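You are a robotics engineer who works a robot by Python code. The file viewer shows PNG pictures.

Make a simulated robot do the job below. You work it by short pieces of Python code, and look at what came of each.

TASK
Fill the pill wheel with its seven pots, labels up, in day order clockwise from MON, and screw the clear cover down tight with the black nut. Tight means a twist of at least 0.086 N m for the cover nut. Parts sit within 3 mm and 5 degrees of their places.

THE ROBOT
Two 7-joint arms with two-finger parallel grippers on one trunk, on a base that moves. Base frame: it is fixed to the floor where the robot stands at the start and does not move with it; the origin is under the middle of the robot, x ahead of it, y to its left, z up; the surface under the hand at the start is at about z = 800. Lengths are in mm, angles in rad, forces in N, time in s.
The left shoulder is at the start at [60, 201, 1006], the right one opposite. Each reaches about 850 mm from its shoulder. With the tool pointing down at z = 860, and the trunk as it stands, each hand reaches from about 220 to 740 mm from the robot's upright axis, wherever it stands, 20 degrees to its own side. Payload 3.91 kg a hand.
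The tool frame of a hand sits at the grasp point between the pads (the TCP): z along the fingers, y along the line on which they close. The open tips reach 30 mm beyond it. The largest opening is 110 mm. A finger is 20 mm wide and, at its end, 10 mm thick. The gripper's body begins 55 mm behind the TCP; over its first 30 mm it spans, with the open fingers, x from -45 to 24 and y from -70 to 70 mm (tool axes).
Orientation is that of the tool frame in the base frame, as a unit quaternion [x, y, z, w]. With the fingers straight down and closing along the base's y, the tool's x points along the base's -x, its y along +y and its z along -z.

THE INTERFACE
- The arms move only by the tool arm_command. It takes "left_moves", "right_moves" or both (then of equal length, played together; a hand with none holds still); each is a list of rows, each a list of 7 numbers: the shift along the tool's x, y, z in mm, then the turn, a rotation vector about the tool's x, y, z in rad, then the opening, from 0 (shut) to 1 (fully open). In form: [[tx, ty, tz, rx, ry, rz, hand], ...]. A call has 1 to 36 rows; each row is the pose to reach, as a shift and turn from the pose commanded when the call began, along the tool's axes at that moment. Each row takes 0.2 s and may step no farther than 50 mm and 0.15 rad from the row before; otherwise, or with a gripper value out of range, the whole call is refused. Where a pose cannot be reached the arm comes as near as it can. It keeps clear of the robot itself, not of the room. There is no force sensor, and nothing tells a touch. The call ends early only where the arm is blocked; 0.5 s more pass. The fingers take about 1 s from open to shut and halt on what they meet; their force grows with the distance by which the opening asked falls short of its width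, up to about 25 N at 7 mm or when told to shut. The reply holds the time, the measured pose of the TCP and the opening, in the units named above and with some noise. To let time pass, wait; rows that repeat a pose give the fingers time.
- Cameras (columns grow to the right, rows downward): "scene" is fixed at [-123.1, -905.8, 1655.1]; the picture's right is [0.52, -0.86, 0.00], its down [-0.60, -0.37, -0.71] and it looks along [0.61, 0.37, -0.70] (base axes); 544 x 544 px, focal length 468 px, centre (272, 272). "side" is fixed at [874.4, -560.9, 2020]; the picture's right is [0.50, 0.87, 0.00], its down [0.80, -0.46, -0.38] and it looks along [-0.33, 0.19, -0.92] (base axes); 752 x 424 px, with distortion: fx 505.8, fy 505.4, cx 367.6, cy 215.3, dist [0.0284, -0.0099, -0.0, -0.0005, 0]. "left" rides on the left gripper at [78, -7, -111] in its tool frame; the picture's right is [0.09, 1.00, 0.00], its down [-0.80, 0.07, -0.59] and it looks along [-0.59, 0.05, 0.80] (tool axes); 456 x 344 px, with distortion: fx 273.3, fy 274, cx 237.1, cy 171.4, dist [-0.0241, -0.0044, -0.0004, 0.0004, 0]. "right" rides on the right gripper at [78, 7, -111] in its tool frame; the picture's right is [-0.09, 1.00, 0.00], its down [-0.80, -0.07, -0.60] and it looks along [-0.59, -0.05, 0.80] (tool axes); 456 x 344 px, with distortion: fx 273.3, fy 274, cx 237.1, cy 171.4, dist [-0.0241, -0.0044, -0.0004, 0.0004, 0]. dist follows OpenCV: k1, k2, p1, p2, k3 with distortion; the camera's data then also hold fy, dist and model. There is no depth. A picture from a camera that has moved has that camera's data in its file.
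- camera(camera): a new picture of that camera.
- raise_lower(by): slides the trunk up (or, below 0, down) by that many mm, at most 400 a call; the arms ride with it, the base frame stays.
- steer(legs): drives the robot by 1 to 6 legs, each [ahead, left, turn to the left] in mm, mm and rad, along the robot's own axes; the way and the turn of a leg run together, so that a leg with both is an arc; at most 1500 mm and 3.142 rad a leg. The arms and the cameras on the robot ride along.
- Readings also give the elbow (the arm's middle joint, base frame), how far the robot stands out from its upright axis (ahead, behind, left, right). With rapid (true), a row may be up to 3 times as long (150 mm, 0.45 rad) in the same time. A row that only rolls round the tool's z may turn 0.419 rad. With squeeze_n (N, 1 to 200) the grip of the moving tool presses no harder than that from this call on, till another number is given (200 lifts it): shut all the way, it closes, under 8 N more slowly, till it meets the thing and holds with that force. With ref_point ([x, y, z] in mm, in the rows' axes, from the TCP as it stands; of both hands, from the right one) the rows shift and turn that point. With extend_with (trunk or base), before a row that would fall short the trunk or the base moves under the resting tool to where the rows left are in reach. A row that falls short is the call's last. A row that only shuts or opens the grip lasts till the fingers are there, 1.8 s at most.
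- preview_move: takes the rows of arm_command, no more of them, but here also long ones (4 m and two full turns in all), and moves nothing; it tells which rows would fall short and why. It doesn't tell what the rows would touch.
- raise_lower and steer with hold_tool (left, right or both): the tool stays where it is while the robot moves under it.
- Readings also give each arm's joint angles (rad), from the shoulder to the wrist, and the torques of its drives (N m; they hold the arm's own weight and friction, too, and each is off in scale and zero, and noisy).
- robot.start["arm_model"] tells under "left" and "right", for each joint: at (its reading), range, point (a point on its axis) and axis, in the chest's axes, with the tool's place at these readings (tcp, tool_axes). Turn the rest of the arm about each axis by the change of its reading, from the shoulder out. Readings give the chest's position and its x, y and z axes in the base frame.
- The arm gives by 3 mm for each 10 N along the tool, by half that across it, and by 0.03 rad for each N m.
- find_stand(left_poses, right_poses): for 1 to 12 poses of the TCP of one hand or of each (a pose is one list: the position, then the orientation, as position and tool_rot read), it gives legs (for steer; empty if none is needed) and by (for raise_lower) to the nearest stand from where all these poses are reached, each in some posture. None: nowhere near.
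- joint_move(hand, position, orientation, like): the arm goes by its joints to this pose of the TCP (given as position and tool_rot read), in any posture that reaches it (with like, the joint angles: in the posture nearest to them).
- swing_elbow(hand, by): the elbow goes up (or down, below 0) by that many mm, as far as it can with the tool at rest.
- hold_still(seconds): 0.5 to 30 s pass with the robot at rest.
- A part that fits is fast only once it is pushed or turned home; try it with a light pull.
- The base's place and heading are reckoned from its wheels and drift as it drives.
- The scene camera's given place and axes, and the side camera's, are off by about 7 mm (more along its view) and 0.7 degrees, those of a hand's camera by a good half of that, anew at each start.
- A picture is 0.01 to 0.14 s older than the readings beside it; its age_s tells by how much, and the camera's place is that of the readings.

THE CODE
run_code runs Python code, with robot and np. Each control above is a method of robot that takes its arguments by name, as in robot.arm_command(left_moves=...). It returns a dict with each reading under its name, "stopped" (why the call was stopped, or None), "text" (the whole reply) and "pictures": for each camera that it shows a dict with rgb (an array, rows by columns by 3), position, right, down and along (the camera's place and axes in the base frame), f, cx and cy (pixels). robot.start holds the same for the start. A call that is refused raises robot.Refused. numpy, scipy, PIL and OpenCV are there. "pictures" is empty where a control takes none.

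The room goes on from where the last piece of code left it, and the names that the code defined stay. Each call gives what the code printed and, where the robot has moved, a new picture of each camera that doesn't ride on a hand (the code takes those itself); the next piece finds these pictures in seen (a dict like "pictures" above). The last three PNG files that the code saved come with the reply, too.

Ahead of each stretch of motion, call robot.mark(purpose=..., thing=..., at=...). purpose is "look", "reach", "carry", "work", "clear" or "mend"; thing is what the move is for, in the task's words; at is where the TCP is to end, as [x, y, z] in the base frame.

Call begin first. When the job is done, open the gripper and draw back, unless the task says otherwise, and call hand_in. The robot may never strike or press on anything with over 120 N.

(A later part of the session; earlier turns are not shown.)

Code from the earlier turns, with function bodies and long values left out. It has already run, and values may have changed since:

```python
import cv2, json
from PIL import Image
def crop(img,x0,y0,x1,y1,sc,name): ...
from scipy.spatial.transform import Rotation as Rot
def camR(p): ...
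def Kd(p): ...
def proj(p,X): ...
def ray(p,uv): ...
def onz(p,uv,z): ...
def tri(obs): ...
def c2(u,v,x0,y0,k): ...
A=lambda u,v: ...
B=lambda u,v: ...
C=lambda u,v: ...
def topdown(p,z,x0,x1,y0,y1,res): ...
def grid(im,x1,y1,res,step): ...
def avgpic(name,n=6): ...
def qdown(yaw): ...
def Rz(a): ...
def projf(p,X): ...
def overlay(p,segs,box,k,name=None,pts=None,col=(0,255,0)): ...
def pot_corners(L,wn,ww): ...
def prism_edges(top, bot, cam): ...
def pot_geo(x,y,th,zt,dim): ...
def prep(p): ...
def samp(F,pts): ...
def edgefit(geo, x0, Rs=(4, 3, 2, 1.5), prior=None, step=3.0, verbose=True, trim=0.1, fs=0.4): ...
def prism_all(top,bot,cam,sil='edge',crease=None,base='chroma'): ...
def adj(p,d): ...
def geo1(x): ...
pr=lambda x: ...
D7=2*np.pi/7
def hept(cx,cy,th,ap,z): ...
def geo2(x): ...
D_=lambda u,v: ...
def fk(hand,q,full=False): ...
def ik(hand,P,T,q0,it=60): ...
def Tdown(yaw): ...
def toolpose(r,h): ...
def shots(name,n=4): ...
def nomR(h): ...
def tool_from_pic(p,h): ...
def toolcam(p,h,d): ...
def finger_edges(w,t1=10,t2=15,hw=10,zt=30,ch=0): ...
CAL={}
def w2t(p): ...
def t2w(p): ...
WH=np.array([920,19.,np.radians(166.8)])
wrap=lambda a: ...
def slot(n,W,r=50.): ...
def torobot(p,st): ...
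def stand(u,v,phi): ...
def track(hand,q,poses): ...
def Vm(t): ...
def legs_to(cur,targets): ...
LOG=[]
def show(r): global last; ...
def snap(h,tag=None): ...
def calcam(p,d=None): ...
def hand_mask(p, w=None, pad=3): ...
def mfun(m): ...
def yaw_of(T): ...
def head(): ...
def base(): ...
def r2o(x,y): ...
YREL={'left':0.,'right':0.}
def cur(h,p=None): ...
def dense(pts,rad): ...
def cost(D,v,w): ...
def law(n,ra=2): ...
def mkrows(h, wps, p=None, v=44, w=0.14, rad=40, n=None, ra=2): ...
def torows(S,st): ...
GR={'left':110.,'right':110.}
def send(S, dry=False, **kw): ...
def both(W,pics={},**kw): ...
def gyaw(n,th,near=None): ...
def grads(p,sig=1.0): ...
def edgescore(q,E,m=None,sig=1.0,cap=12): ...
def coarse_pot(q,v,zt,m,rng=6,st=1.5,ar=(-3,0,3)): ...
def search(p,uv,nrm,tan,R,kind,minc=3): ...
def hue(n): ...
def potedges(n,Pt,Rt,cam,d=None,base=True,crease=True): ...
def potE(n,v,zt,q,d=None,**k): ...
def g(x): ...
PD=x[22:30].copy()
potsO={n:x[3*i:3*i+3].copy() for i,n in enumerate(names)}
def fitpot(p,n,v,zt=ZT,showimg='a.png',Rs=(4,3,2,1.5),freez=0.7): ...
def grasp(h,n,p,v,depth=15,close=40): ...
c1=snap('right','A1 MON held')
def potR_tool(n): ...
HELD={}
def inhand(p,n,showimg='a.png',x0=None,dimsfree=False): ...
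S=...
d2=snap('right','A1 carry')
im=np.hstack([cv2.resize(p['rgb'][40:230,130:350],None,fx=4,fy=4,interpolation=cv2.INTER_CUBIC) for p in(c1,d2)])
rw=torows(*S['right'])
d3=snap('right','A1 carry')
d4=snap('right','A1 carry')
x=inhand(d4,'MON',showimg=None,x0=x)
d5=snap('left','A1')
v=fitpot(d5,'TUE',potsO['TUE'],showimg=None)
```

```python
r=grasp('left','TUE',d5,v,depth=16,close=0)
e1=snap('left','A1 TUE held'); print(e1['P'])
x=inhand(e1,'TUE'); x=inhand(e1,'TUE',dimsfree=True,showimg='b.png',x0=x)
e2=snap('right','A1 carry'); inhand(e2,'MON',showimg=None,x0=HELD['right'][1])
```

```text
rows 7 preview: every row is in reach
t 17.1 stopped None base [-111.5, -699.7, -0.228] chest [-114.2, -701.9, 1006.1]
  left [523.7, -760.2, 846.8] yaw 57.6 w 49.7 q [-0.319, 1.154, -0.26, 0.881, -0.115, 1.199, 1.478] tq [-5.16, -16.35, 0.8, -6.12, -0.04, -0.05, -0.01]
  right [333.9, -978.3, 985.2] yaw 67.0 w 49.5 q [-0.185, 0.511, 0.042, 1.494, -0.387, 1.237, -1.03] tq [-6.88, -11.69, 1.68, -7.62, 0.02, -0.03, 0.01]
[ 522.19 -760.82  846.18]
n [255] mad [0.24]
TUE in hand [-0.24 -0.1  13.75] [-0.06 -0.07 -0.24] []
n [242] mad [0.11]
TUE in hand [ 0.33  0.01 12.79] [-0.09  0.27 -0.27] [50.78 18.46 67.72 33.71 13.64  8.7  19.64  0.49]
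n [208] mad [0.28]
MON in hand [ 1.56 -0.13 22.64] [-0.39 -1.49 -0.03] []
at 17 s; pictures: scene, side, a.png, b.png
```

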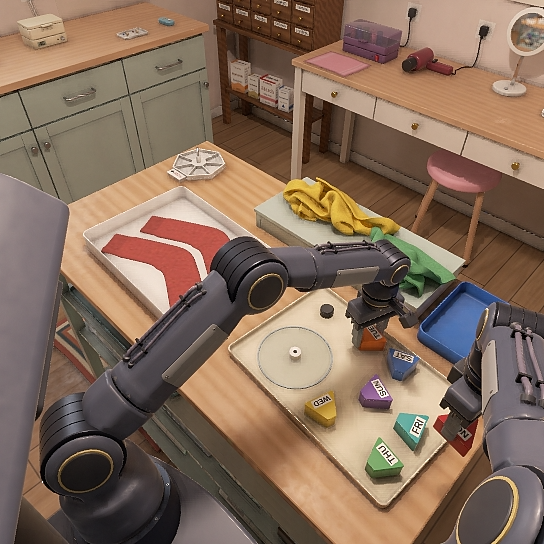

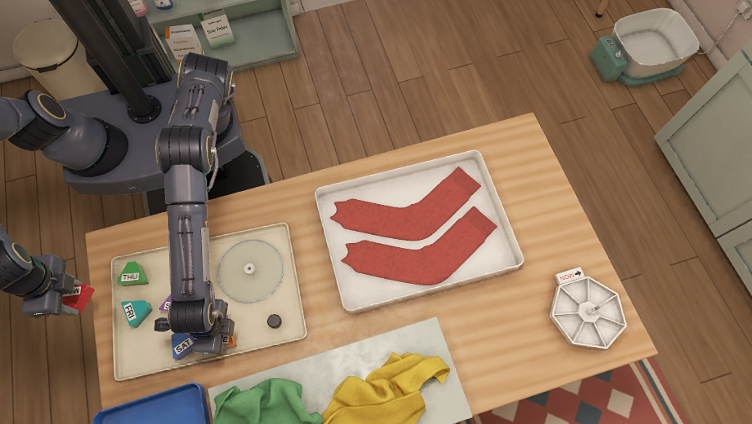

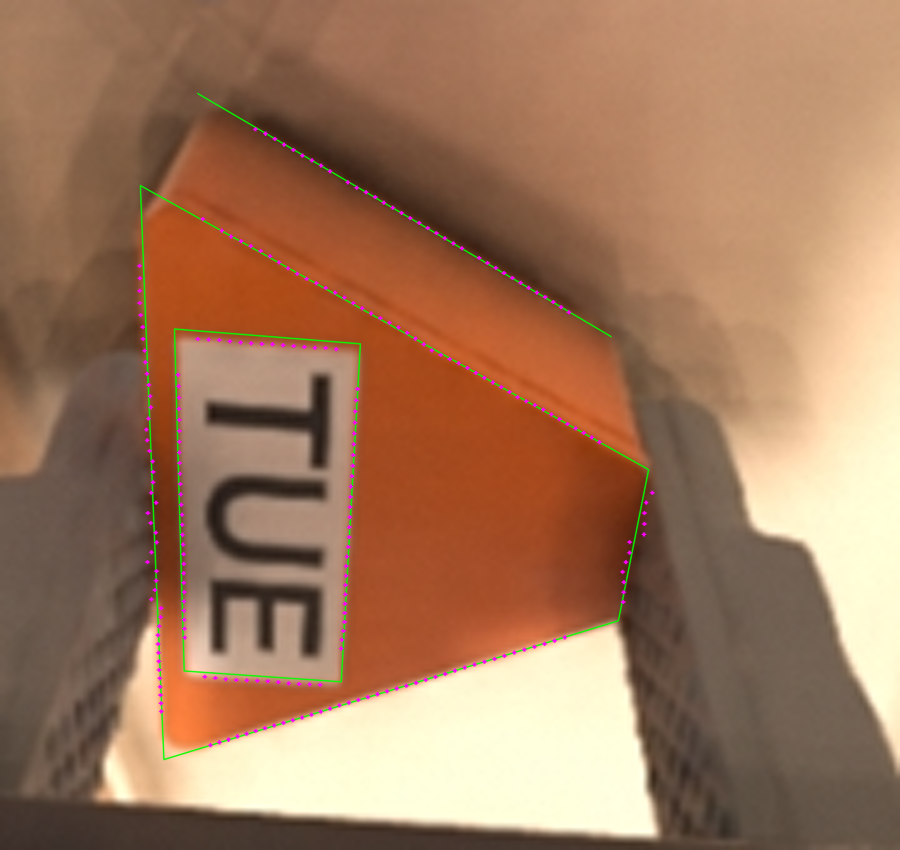

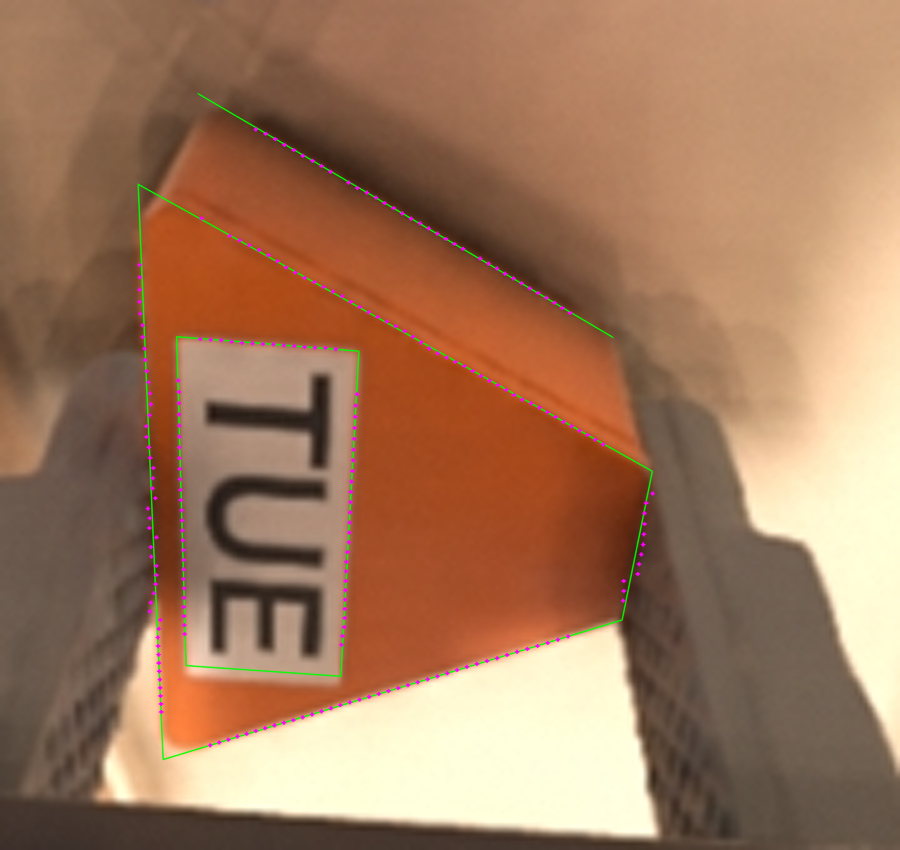

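```python
def potedges(n,Pt,Rt,cam,d=None,base=True,crease=True):
    d=PD if d is None else d; L,wn,ww,h,lx,la,lb,ins,lz=d
    W=lambda X:np.asarray(X,float)@Rt.T+Pt
    top=W(pot_corners(L,wn,ww)); k=ins*(1/np.cos(D7/2))
    bot=W(pot_corners(L-2*ins,wn-2*k+2*ins*np.tan(D7/2),ww-2*k-2*ins*np.tan(D7/2))-[0,0,h])
    nn=np.cross(bot-top,np.roll(top,-1,0)-top); nn/=np.linalg.norm(nn,axis=1)[:,None]
    dd=cam-top; c=(nn*dd).sum(1)/np.linalg.norm(dd,axis=1); vis=c>0.0
    ctr=W([[0,0,0]]); ck=('col',hue(n),ctr); cb=('col',hue(n),W([[0,0,-h/2]])); E=[]
    for i in range(4):
        j=(i+1)%4
        E.append((top[i],top[j],('edge' if (c[i]>0.15 and crease) else None) if vis[i] else ck))
        E.append((bot[i],bot[j],cb if (c[i]>0.1 and base) else None))
    lab=W([[lx-la,-lb,lz],[lx+la,-lb,lz],[lx+la,lb,lz],[lx-la,lb,lz]]); lk=('lum',1,W([[lx,0,0]]))
    for i in range(4): E.append((lab[i],lab[(i+1)%4],lk))
    return E
PD=np.r_[PD[:8],0.6]
# refit the pot's sizes on all in-hand pictures together
items=[(c1,'MON',[1.3,0,15,0,0,0]),(d2,'MON',[1.6,0,22.4,0,-0.027,0]),(e1,'TUE',[0,0,13.3,0,0,0])]
def g(x):
    out=[]
    for i,(p,n,_) in enumerate(items):
        y=x[9+6*i:15+6*i]; q=toolcam(p,p['hand'],CAL[p['hand']])
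        out.append((q,potedges(n,y[:3],Rot.from_rotvec(y[3:6]).as_matrix()@potR_tool(n),q['position'],x[:9]),MK[i]))
    return out
MK=[mfun(hand_mask(p,w=300)) for p,_,_ in items]
def pr(x):
    o=[(x[:9]-PD)/np.array([.3,1,1,1.5,1,1,1,.5,1])*0.5]
    for i in range(len(items)):
        y=x[9+6*i:15+6*i]; o.append(np.r_[y[3]/0.004,y[4]/(0.004 if i!=1 else 0.05),y[5]/0.004])
    return np.concatenate(o)
x,info=edgefit(g,np.r_[PD,np.concatenate([i[2] for i in items])],Rs=(2,1.5),step=2,prior=pr)
print(x[:9]);print(x[9:].reshape(-1,6)*[1,1,1,57.3,57.3,57.3])
PD=x[:9].copy()
P=cur('left')[0]; cl=r2o(440,250)
S={'left':mkrows('left',[[P[0],P[1],925,YREL['left'],0],[cl[0],cl[1],985,np.radians(-53),0]],rad=50,ra=3)}
robot.mark(purpose='carry',thing='TUE pot',at=[float(cl[0]),float(cl[1]),985.])
r=send(S)
f1=snap('left','A1 carry'); inhand(f1,'TUE',x0=HELD['left'][1])
f2=snap('right','A1 carry'); inhand(f2,'MON',showimg='b.png',x0=HELD['right'][1])
```

```text
n [248, 205, 255] mad [0.24, 0.15, 0.15]
[50.73 18.42 67.35 33.88 13.7   8.66 20.22  0.35  1.05]
[[ 1.77 -0.16 14.52  0.05 -0.02 -0.27]
 [ 2.2  -0.23 21.7   0.04 -1.89 -0.01]
 [ 0.25  0.13 12.87  0.05  0.04 -0.1 ]]
rows 20 preview: every row is in reach
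t 21.4 stopped None base [-111.5, -699.7, -0.228] chest [-113.8, -702.0, 1004.6]
  left [371.1, -556.4, 984.7] yaw -66.2 w 49.7 q [0.026, 0.295, 0.087, 1.717, -0.405, 1.18, -0.707] tq [-2.7, -8.42, 2.77, -5.26, -0.01, 0.04, 0.06]
  right [334.0, -977.7, 985.3] yaw 67.0 w 49.5 q [-0.185, 0.515, 0.042, 1.491, -0.387, 1.239, -1.03] tq [-6.84, -11.83, 1.75, -7.59, 0.02, -0.06, 0.04]
n [254] mad [0.19]
TUE in hand [-0.18  0.05 13.18] [-0.29  0.5  -0.19] []
n [208] mad [0.14]
MON in hand [ 2.08 -0.2  22.01] [ 0.15 -1.76  0.01] []
at 21 s; pictures: scene, side, a.png, b.png
```

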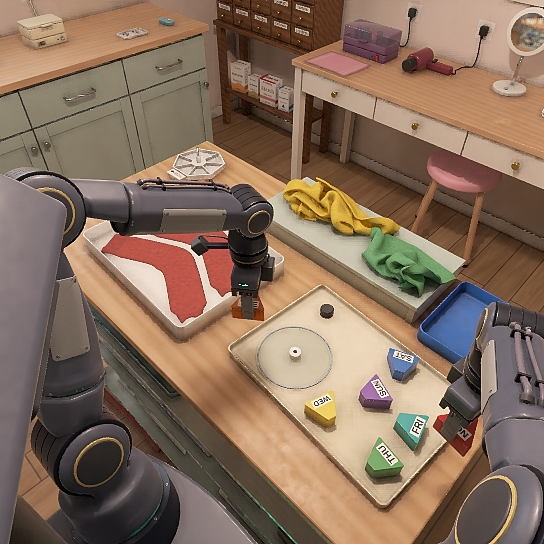

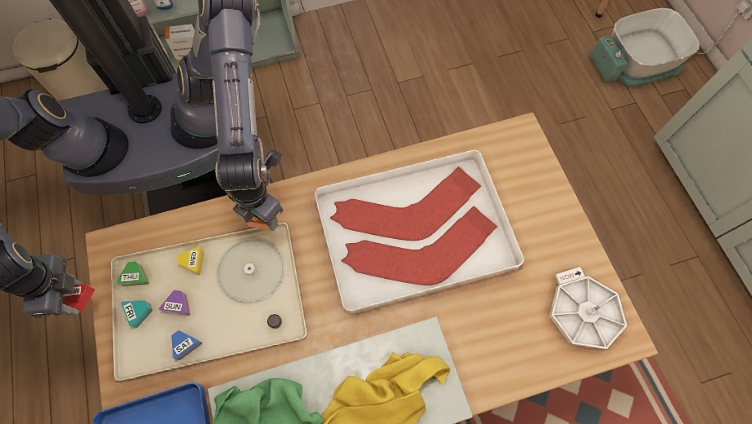

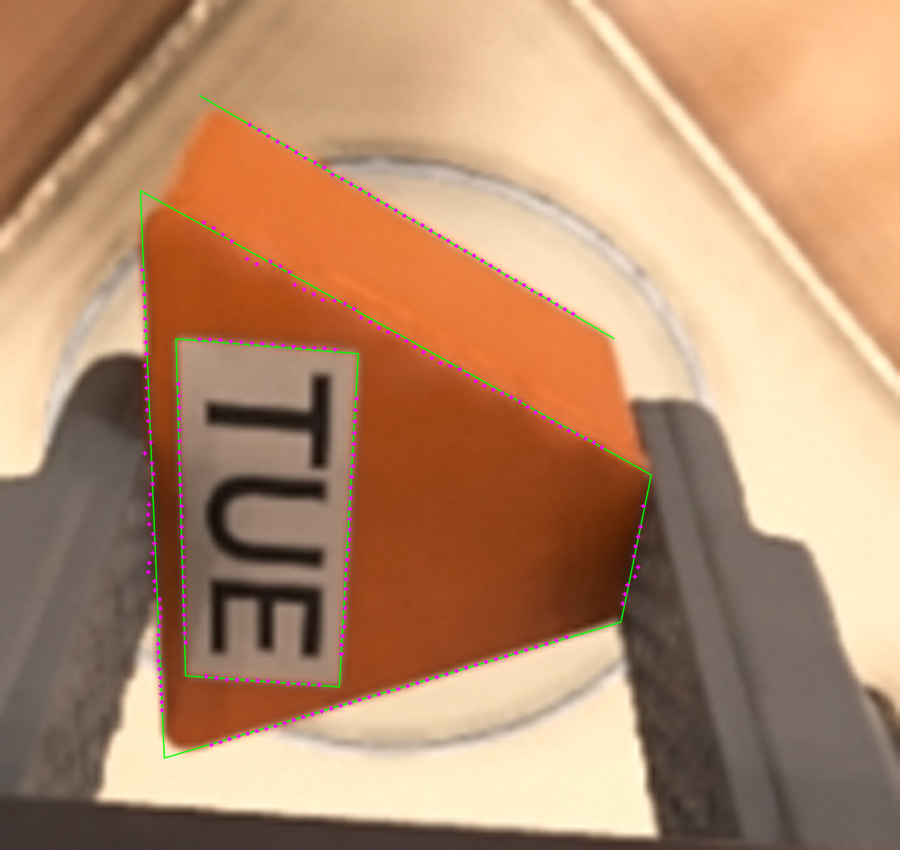

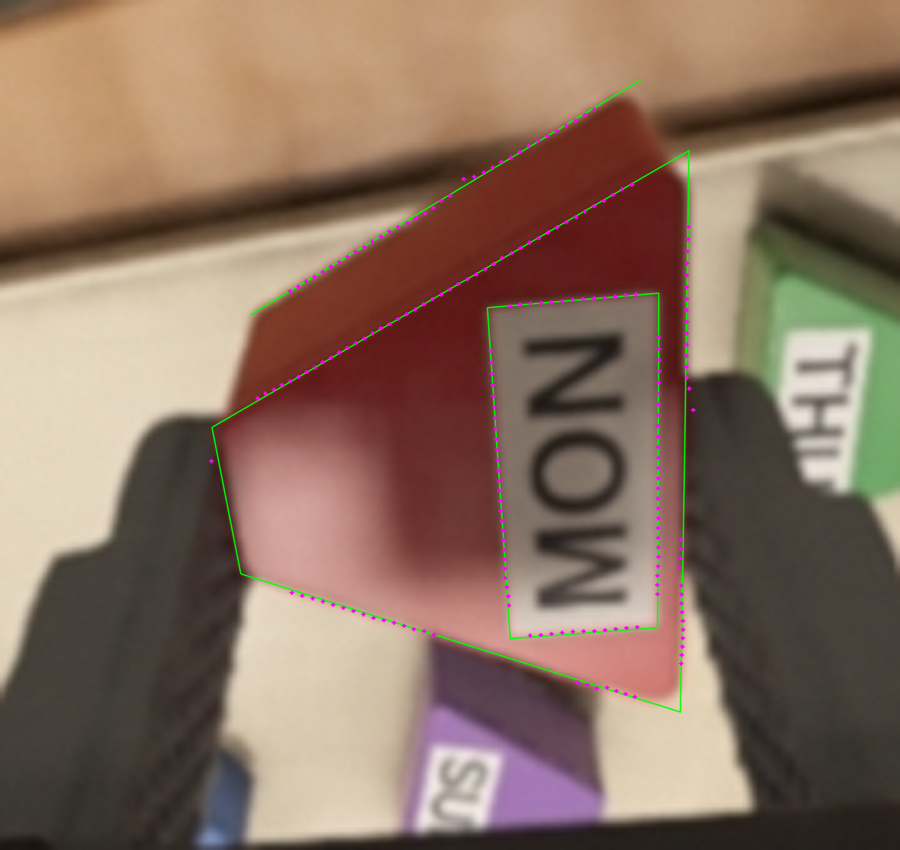

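```python
def drive(targets):
    lg=legs_to(base(),targets); print(np.array(lg))
    return show(robot.steer(legs=lg))
DR=np.array([-4,-6,0.])   # odometry frame minus world: x, y, turn (about the origin)
def w2o(p): 
    q=(Rz(DR[2])@[p[0],p[1],0])[:2]+DR[:2]; return np.r_[q,p[2]+DR[2]]
def o2w(p):
    q=(Rz(-DR[2])@[p[0]-DR[0],p[1]-DR[1],0])[:2]; return np.r_[q,p[2]-DR[2]]
SB=stand(815,690,-90)
m=slot('MON',w2o(WH))
robot.mark(purpose='carry',thing='MON and TUE pots to the pill wheel',at=[float(m[0]),float(m[1]),985.])
r=drive([w2o(stand(-31,342,0)),w2o(stand(329,702,-90)),w2o(SB)])
print('aim',w2o(SB),'got',base())
g1=snap('left','B1');g2=snap('right','B1')
def wheel_segs(W,z=818,ao=79,ah=25):
    o=hept(W[0],W[1],W[2],ao,z); h=hept(W[0],W[1],W[2],ah,z); S=[]
    for i in range(7): S+=[(o[i],o[(i+1)%7]),(h[i],o[i]),(h[i],h[(i+1)%7])]
    return S
overlay(calcam(g1),wheel_segs(w2o(WH)),(0,0,456,260),3,'a.png');overlay(calcam(g2),wheel_segs(w2o(WH)),(0,0,456,260),3,'b.png')
```

```text
[[ -80.91 1044.85   -0.  ]
 [  -0.    565.49   -1.57]
 [  12.    486.      0.  ]]
t 33.1 stopped None base [936.0, 511.6, -1.771] chest [935.7, 509.4, 1005.8]
  left [1093.2, 29.2, 983.5] yaw -154.3 w 49.7 q [0.028, 0.291, 0.086, 1.724, -0.403, 1.171, -0.707] tq [-2.35, -8.44, 1.92, -5.34, -0.21, -0.16, -0.02]
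  right [670.9, 51.4, 985.2] yaw -21.2 w 49.5 q [-0.183, 0.515, 0.04, 1.492, -0.387, 1.237, -1.03] tq [-7.65, -11.43, 1.96, -8.01, 0.07, 0.03, 0.08]
aim [946.43 480.83  -1.8 ] got [935.7  509.4   -1.77]
at 33 s; pictures: scene, side, a.png, b.png
```

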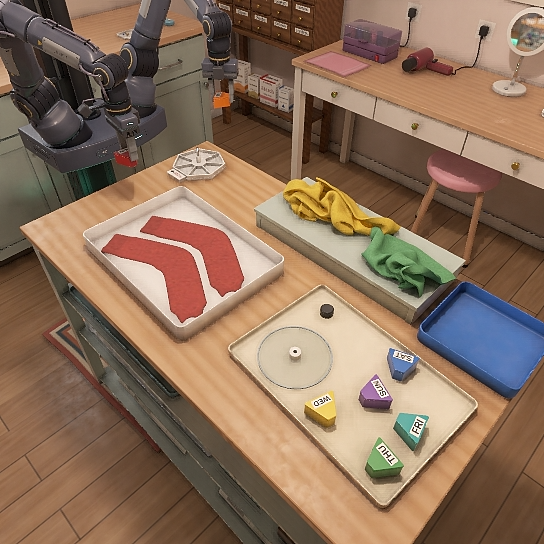

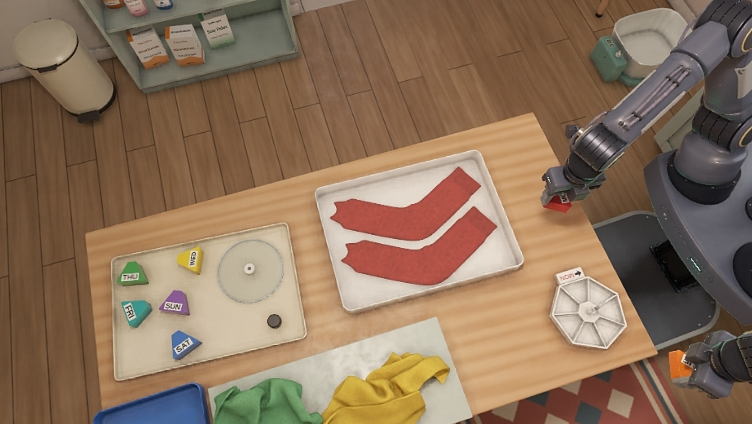

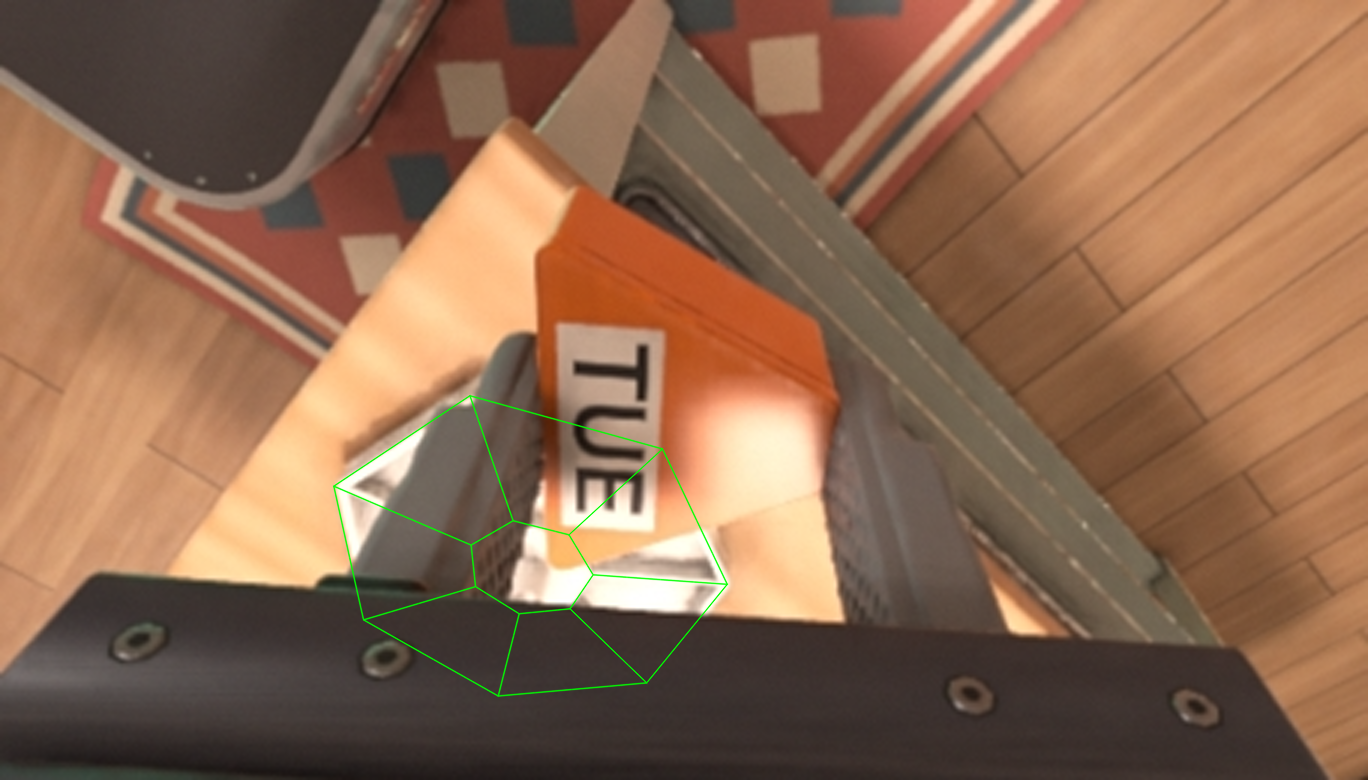

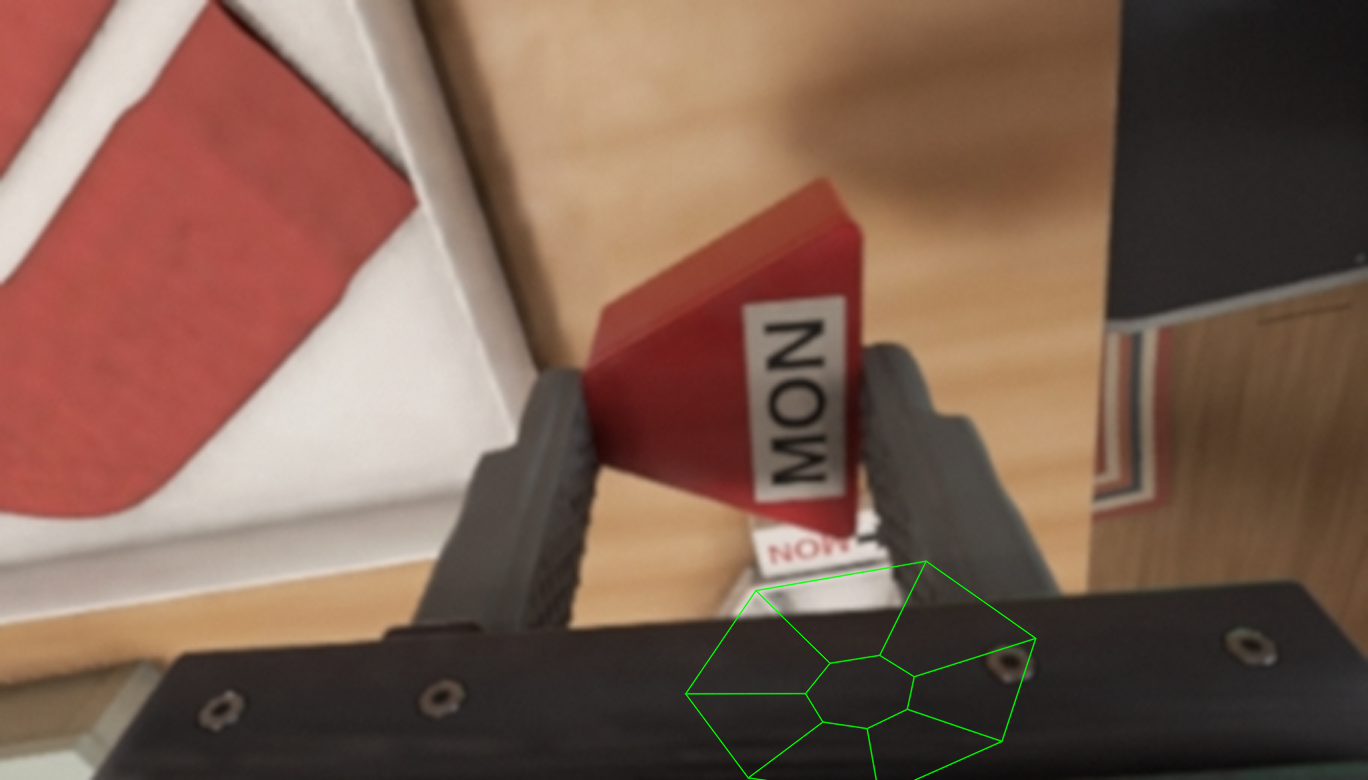

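```python
inhand(g2,'MON',showimg=None,x0=HELD['right'][1]);inhand(g1,'TUE',showimg=None,x0=HELD['left'][1])
WO=w2o(WH); m=slot('MON',WO)
y=gyaw('MON',m[2],np.radians(170)); print(np.degrees(y),torobot(m,base()))
GR['right']=0
S={'right':mkrows('right',[[m[0],m[1],935,y,0]],ra=3)}
robot.mark(purpose='carry',thing='MON pot over its pocket',at=[float(m[0]),float(m[1]),935.])
r=send(S)
h1=snap('right','B1 hover'); inhand(h1,'MON',showimg=None,x0=HELD['right'][1])
overlay(calcam(h1),wheel_segs(WO),(0,0,456,260),3,'a.png'); crop(h1['rgb'],40,0,330,220,5,'b.png')
h2=snap('left','B1')
```

```text
n [242] mad [0.14]
MON in hand [ 1.98 -0.17 22.49] [-0.25 -1.54  0.05] []
n [235] mad [0.25]
TUE in hand [ 0.22  0.13 12.49] [-0.66  0.39 -0.17] []
178.27082551766878 [489.03  27.16  -1.61]
rows 16 preview: every row is in reach
t 36.6 stopped None base [935.9, 511.6, -1.771] chest [933.8, 509.3, 1006.3]
  left [1096.3, 29.1, 983.4] yaw -154.3 w 49.7 q [0.028, 0.29, 0.086, 1.724, -0.403, 1.171, -0.709] tq [-2.4, -8.69, 2.23, -5.54, -0.06, -0.04, 0.03]
  right [868.5, 26.2, 933.2] yaw 76.8 w 49.5 q [-0.302, 0.866, 0.415, 1.37, -0.634, 1.251, -2.197] tq [-8.12, -14.57, 2.56, -6.82, 0.01, -0.16, 0.06]
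n [246] mad [0.25]
MON in hand [ 2.04 -0.16 22.36] [-0.23 -1.39  0.16] []
at 37 s; pictures: scene, side, a.png, b.png
```

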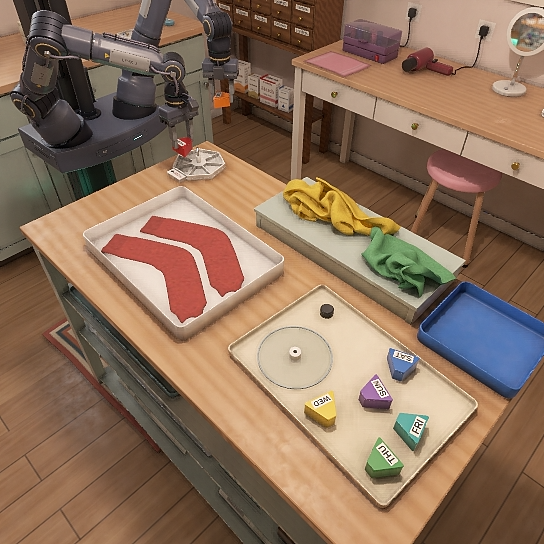

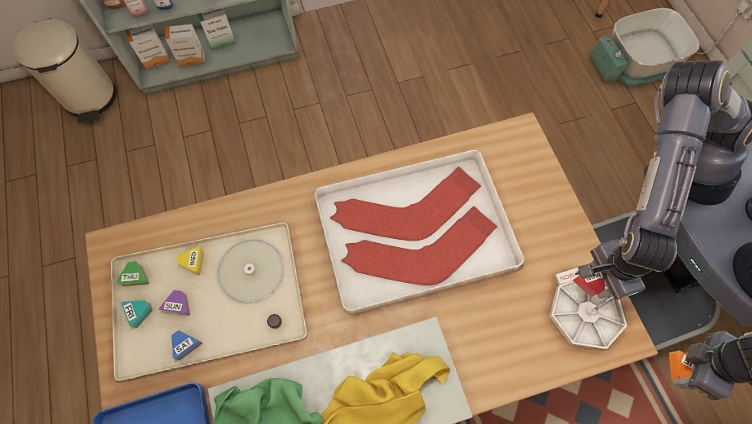

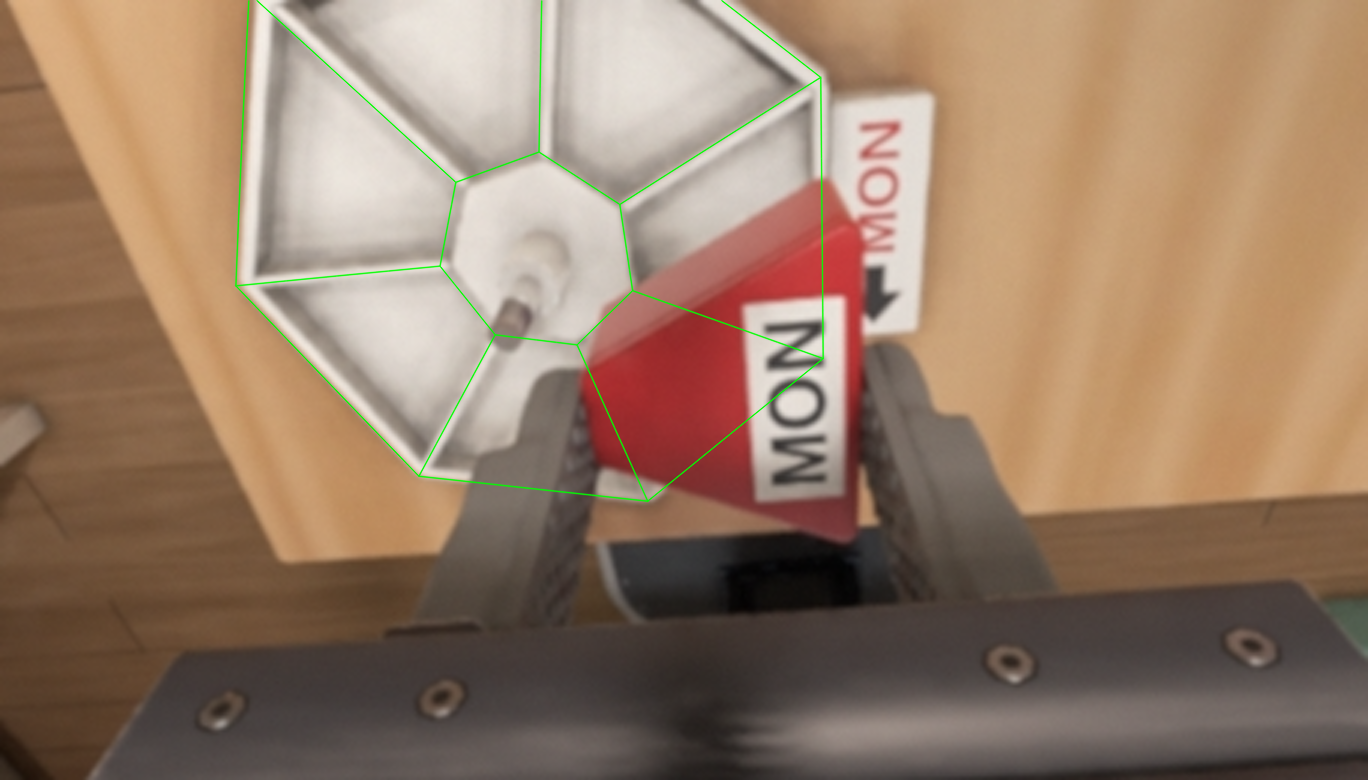

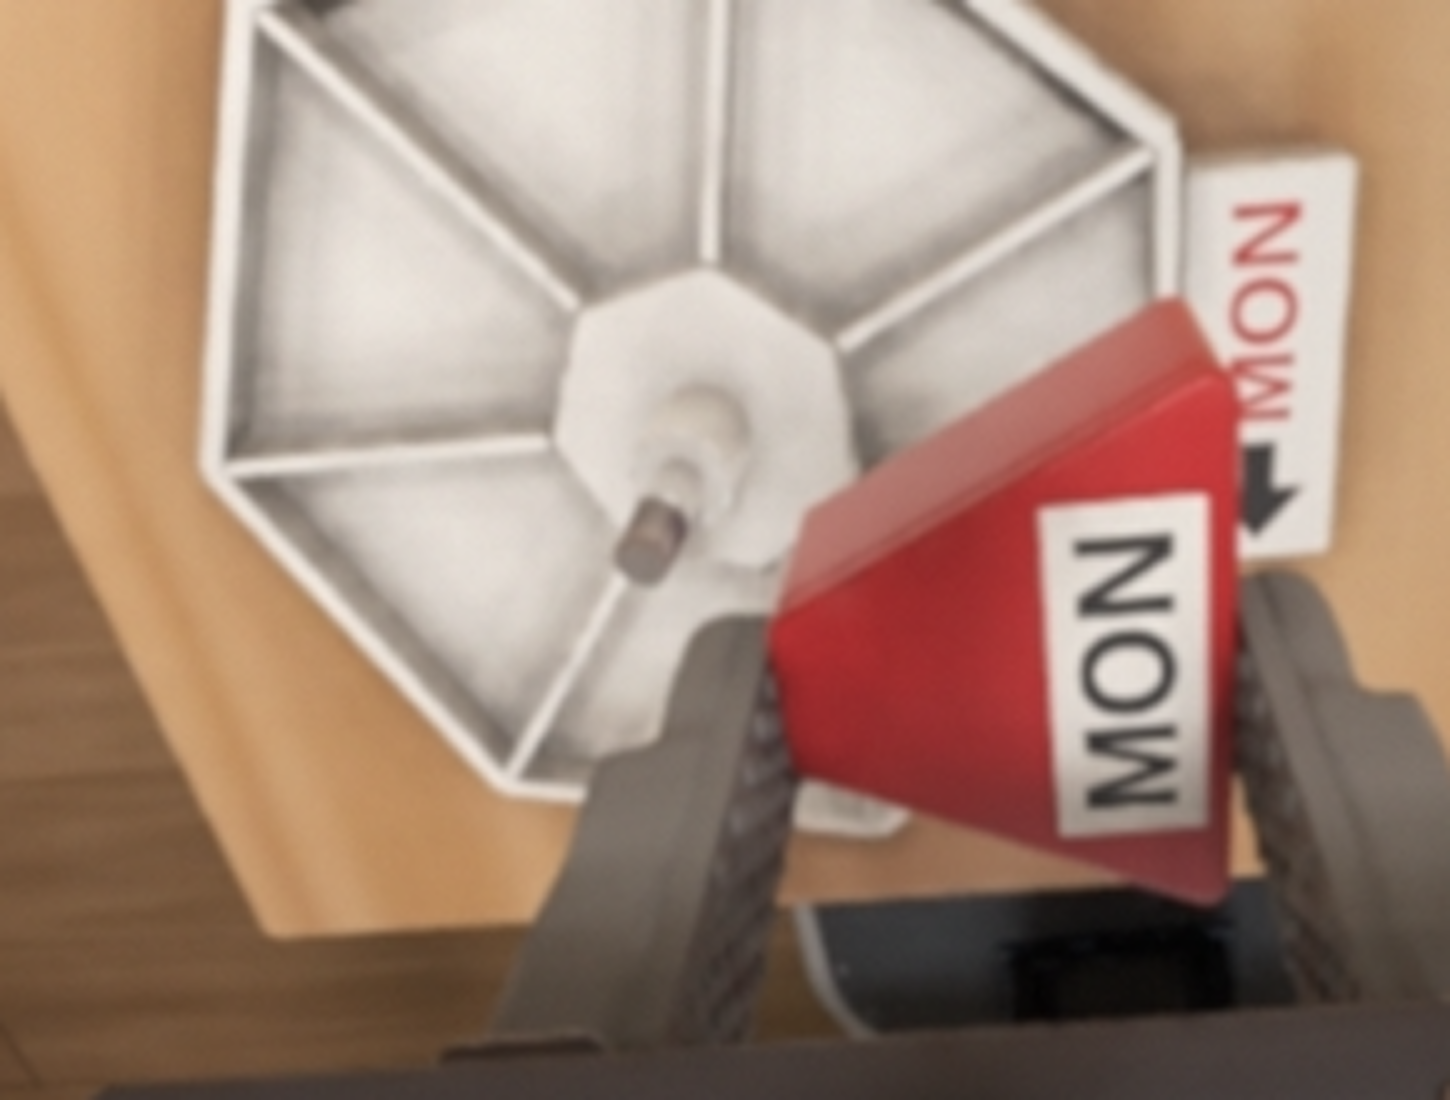

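```python
# WD: ai, ao, divider half width, hub apothem, divider dz, hub dz, outer height, floor depth
WD=np.array([77.,80.,1.1,24.,0,0,18.,12.])
def wheeledges(W,cam,d=None,extra=False):
    ai,ao,hw,ah,dzd,dzh,ho,fd=WD if d is None else d
    x,y,th,z=W[:4]; E=[]; c=np.array([x,y,z])
    I=hept(x,y,th,ai,z);O=hept(x,y,th,ao,z);Hh=hept(x,y,th,ah,z+dzh);Ob=hept(x,y,th,ao,z-ho)
    for i in range(7):
        j=(i+1)%7; a=th+i*D7; n=np.array([np.cos(a),np.sin(a),0]); mid=(c+n*(ai+ao)/2)[None]
        E.append((I[i],I[j],('lum',1,mid)))
        vis=np.dot(cam-O[i],n)/np.linalg.norm(cam-O[i])
        E.append((O[i],O[j],('lum',1,mid) if (vis<-0.02 or vis>0.12) and i!=0 else None))
        E.append((Ob[i],Ob[j],'edge' if (extra and vis>0.12 and i!=0) else None))
        E.append((Hh[i],Hh[j],('lum',1,(c+[0,0,dzh])[None])))
        b=a-D7/2; r=np.array([np.cos(b),np.sin(b),0]); t=np.array([-r[1],r[0],0]); cz=c+[0,0,dzd]
        for sg in(-1,1): E.append((cz+r*28+sg*hw*t,cz+r*82+sg*hw*t,('lum',1,(cz+r*55)[None])))
    return E
def hullmask(m,q,X,val=1):
    X=np.array(X); zc=(X-q['position'])@q['R'][2]
    if (zc<0.45*np.linalg.norm(X-q['position'],axis=1)).any(): return
    cv2.fillConvexPoly(m,cv2.convexHull(np.round(projf(q,X)).astype(np.int32)),val)
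def circ(c,r,n=24):
    a=np.arange(n)*2*np.pi/n; return np.array(c)+np.c_[r*np.cos(a),r*np.sin(a),np.zeros(n)]
RP=50.5; POTUP=22.
def scene_mask(p,q,W,held=None,seated=(),pad=3):
    m=np.zeros(p['rgb'].shape[:2],np.uint8)
    if held is not None:
        n,y=held; qt=toolcam(p,p['hand'],CAL[p['hand']]); R=Rot.from_rotvec(y[3:6]).as_matrix()@potR_tool(n)
        c=pot_corners(*PD[:3]); hullmask(m,qt,np.vstack([c,c-[0,0,PD[3]]])@R.T+y[:3])
    for n in seated:
        v=slot(n,W,RP); t,b=pot_geo(*v,W[3]+POTUP,[*PD[:3],POTUP]); hullmask(m,q,np.vstack([t,b]))
    hullmask(m,q,np.vstack([circ([W[0],W[1],W[3]],7),circ([W[0],W[1],W[3]+24],7),circ([W[0],W[1],W[3]+55],4)]))
    m=cv2.dilate(m,np.ones((2*pad+1,2*pad+1),np.uint8))
    return m|hand_mask(p) if 'hand' in p and p['hand'] in CAL else m
def fitwheel1(p,W0,held,seated=(),dimsfree=False,zs=0.5,Rs=(5,3,2,1.5),showimg='a.png',box=(0,0,456,260),k=3):
    q=calcam(p); mf=mfun(scene_mask(p,q,W0,held,seated))
    g=lambda x:[(q,wheeledges(x[:4],q['position'],np.r_[x[4:10],WD[6:]] if dimsfree else None),mf)]
    x0=np.r_[W0[:4],WD[:6]] if dimsfree else np.array(W0[:4])
    pr=lambda x:np.r_[(x[3]-W0[3])/zs*0.3,(x[4:10]-WD[:6])/3*0.3] if dimsfree else [(x[3]-W0[3])/zs*0.3]
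    x,info=edgefit(g,x0,Rs=Rs,step=2.5,prior=pr)
    print('wheel',x[:2],np.degrees(x[2]).round(2),x[3:],'sd',info['sd'])
    if showimg: overlay(q,[(e[0],e[1]) for e in g(x)[0][1] if e[2]],box,k,showimg,pts=info['M'][0][2])
    return x
W0=np.r_[WO[0]+2.5,WO[1],WO[2],815]
W1=fitwheel1(h1,W0,HELD['right'],dimsfree=True,zs=0.01,box=(60,0,330,180),k=5)
```

```text
n [366] mad [0.13]
wheel [915.58  14.54] 166.28 [815.    76.26  80.28   1.42  23.93  -0.93  -0.68] sd [0.05 0.05 0.   0.01 0.04 0.06 0.03 0.07 0.2  0.28]
at 37 s; pictures: a.png
```

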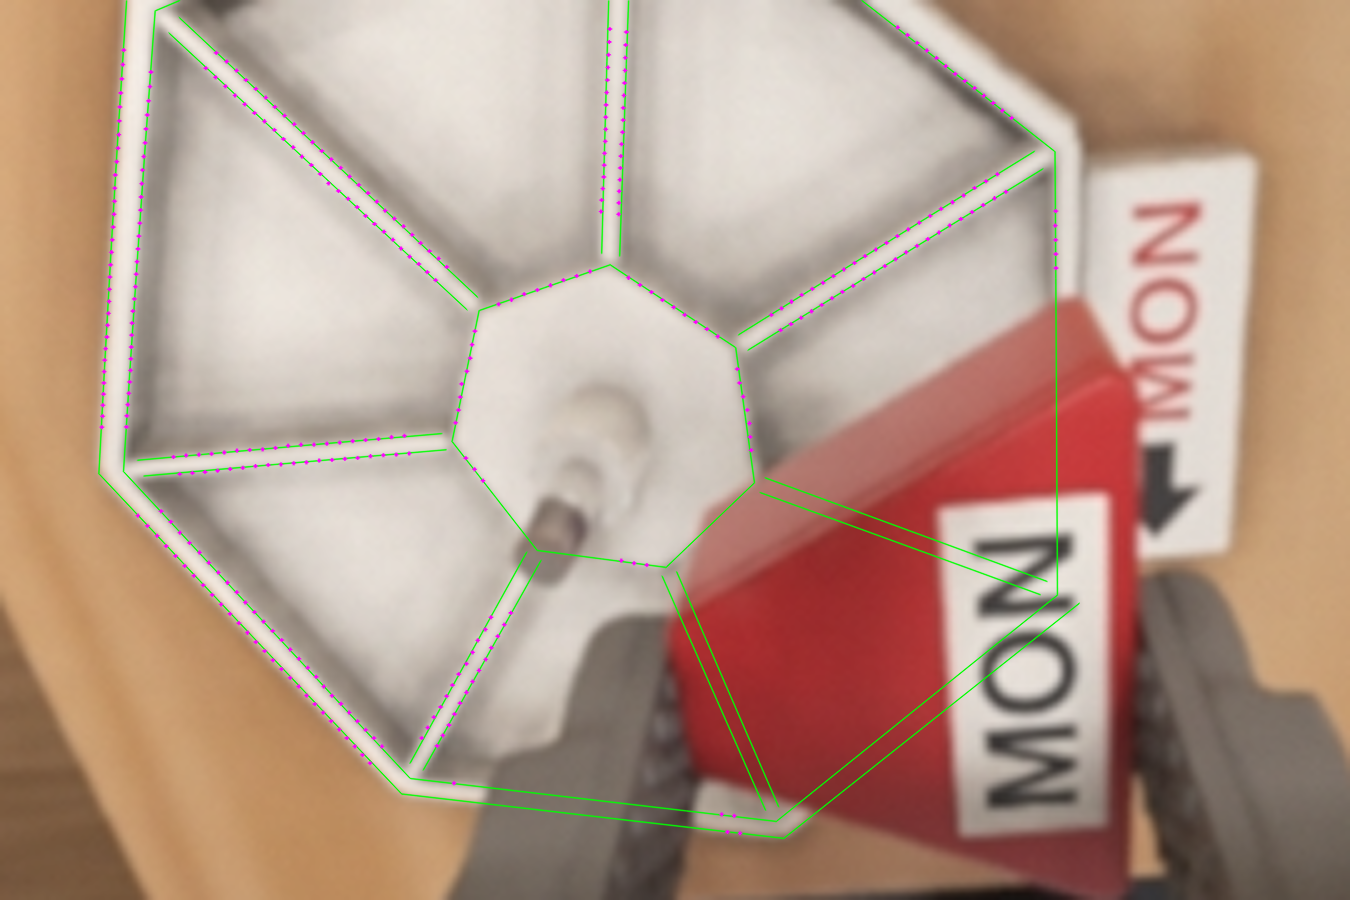

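```python
W1=fitwheel1(h1,np.r_[W1[:3],814],HELD['right'],dimsfree=True,zs=0.01,showimg=None,Rs=(2,1.5))
WD[:6]=W1[4:10]; RP=(WD[0]+WD[3])/2; print(WD,RP)
def pot_target(h,W,zb):
    # tool pose that puts the held pot's bottom at zb over its pocket, level
    n,y=HELD[h]; v=slot(n,W,RP)
    Rp=Rot.from_rotvec(y[3:6]).as_matrix()@potR_tool(n)
    T=Rz(v[2])@Rp.T; return np.r_[v[:2],zb+PD[3]]-T@y[:3],T
def relrows(p,poses,grip):
    P,T=(p['P'],p['T']) if isinstance(p,dict) else p
    return [[*map(float,T.T@(Pt-P)),*map(float,Rot.from_matrix(T.T@Tt).as_rotvec()),float(gi)/110] for (Pt,Tt),gi in zip(poses,np.broadcast_to(grip,len(poses)))]
def approach(p,Pt,Tt,n,lat=0.6):
    # sideways and turn errors are gone after the first part of the way down
    P,T=p['P'],p['T']; f=law(n,2)[0]; rv=Rot.from_matrix(T.T@Tt).as_rotvec(); out=[]
    for a in f:
        b=min(1,a/lat); out.append((np.r_[P[:2]+(Pt[:2]-P[:2])*b,P[2]+(Pt[2]-P[2])*a],T@Rot.from_rotvec(rv*b).as_matrix()))
    return out
def go(h,rows,**kw):
    r=show(robot.arm_command(**{h+'_moves':rows},**kw))
    if r['stopped'] is None: YREL[h]-=rows[-1][5]
    GR[h]=rows[-1][6]*110; return r
Pt,Tt=pot_target('right',W1,814+7)
rows=relrows(h1,approach(h1,Pt,Tt,5),0); print(np.array(rows)*[1,1,1,57.3,57.3,57.3,1])
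robot.mark(purpose='carry',thing='MON pot into its pocket',at=[float(Pt[0]),float(Pt[1]),float(Pt[2]-19)])
r=go('right',rows)
h3=snap('right','B1 low'); print(h3['P'],Pt); inhand(h3,'MON',showimg=None,x0=HELD['right'][1])
W2=fitwheel1(h3,W1,HELD['right'],zs=3,box=(20,0,330,220),k=4)
Pt2,Tt2=pot_target('right',W2,W2[3]); print(np.array(relrows(h3,[(Pt2,Tt2)],0))*[1,1,1,57.3,57.3,57.3,1])
crop(h3['rgb'],150,20,330,160,7,'b.png')
```

```text
n [368] mad [0.13]
wheel [915.88  14.81] 166.28 [814.    76.6   80.64   1.42  24.04  -0.93  -0.68] sd [0.05 0.05 0.   0.01 0.04 0.06 0.03 0.07 0.2  0.27]
[76.6  80.64  1.42 24.04 -0.93 -0.68 18.   12.  ] 50.3166293816642
[[-0.33  0.14  6.2   0.08  0.3   0.08  0.  ]
 [-0.99  0.41 18.6   0.23  0.89  0.24  0.  ]
 [-1.78  0.73 37.19  0.41  1.6   0.44  0.  ]
 [-1.73  0.68 49.59  0.41  1.6   0.44  0.  ]
 [-1.71  0.66 55.78  0.41  1.6   0.44  0.  ]]
t 37.9 stopped None base [935.9, 511.6, -1.771] chest [933.7, 509.3, 1006.3]
  left [1096.3, 29.0, 983.4] yaw -154.3 w 49.7 q [0.028, 0.29, 0.086, 1.724, -0.403, 1.171, -0.709] tq [-2.51, -9.07, 2.51, -4.93, -0.09, -0.07, 0.02]
  right [867.2, 23.9, 877.8] yaw 76.4 w 49.5 q [-0.288, 0.925, 0.372, 1.452, -0.696, 1.091, -2.138] tq [-7.8, -14.92, 2.6, -6.72, -0.02, -0.11, 0.02]
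[867.78  26.89 877.13] [867.36  29.3  877.19]
n [242] mad [0.21]
MON in hand [ 2.81 -0.3  20.88] [ 0.58  0.31 -0.09] []
n [440] mad [0.17]
wheel [916.6  14.3] 166.19 [814.29] sd [0.04 0.03 0.   0.06]
[[-2.34  0.01  8.   -0.76 -1.8   0.14  0.  ]]
at 38 s; pictures: scene, side, a.png, b.png
```

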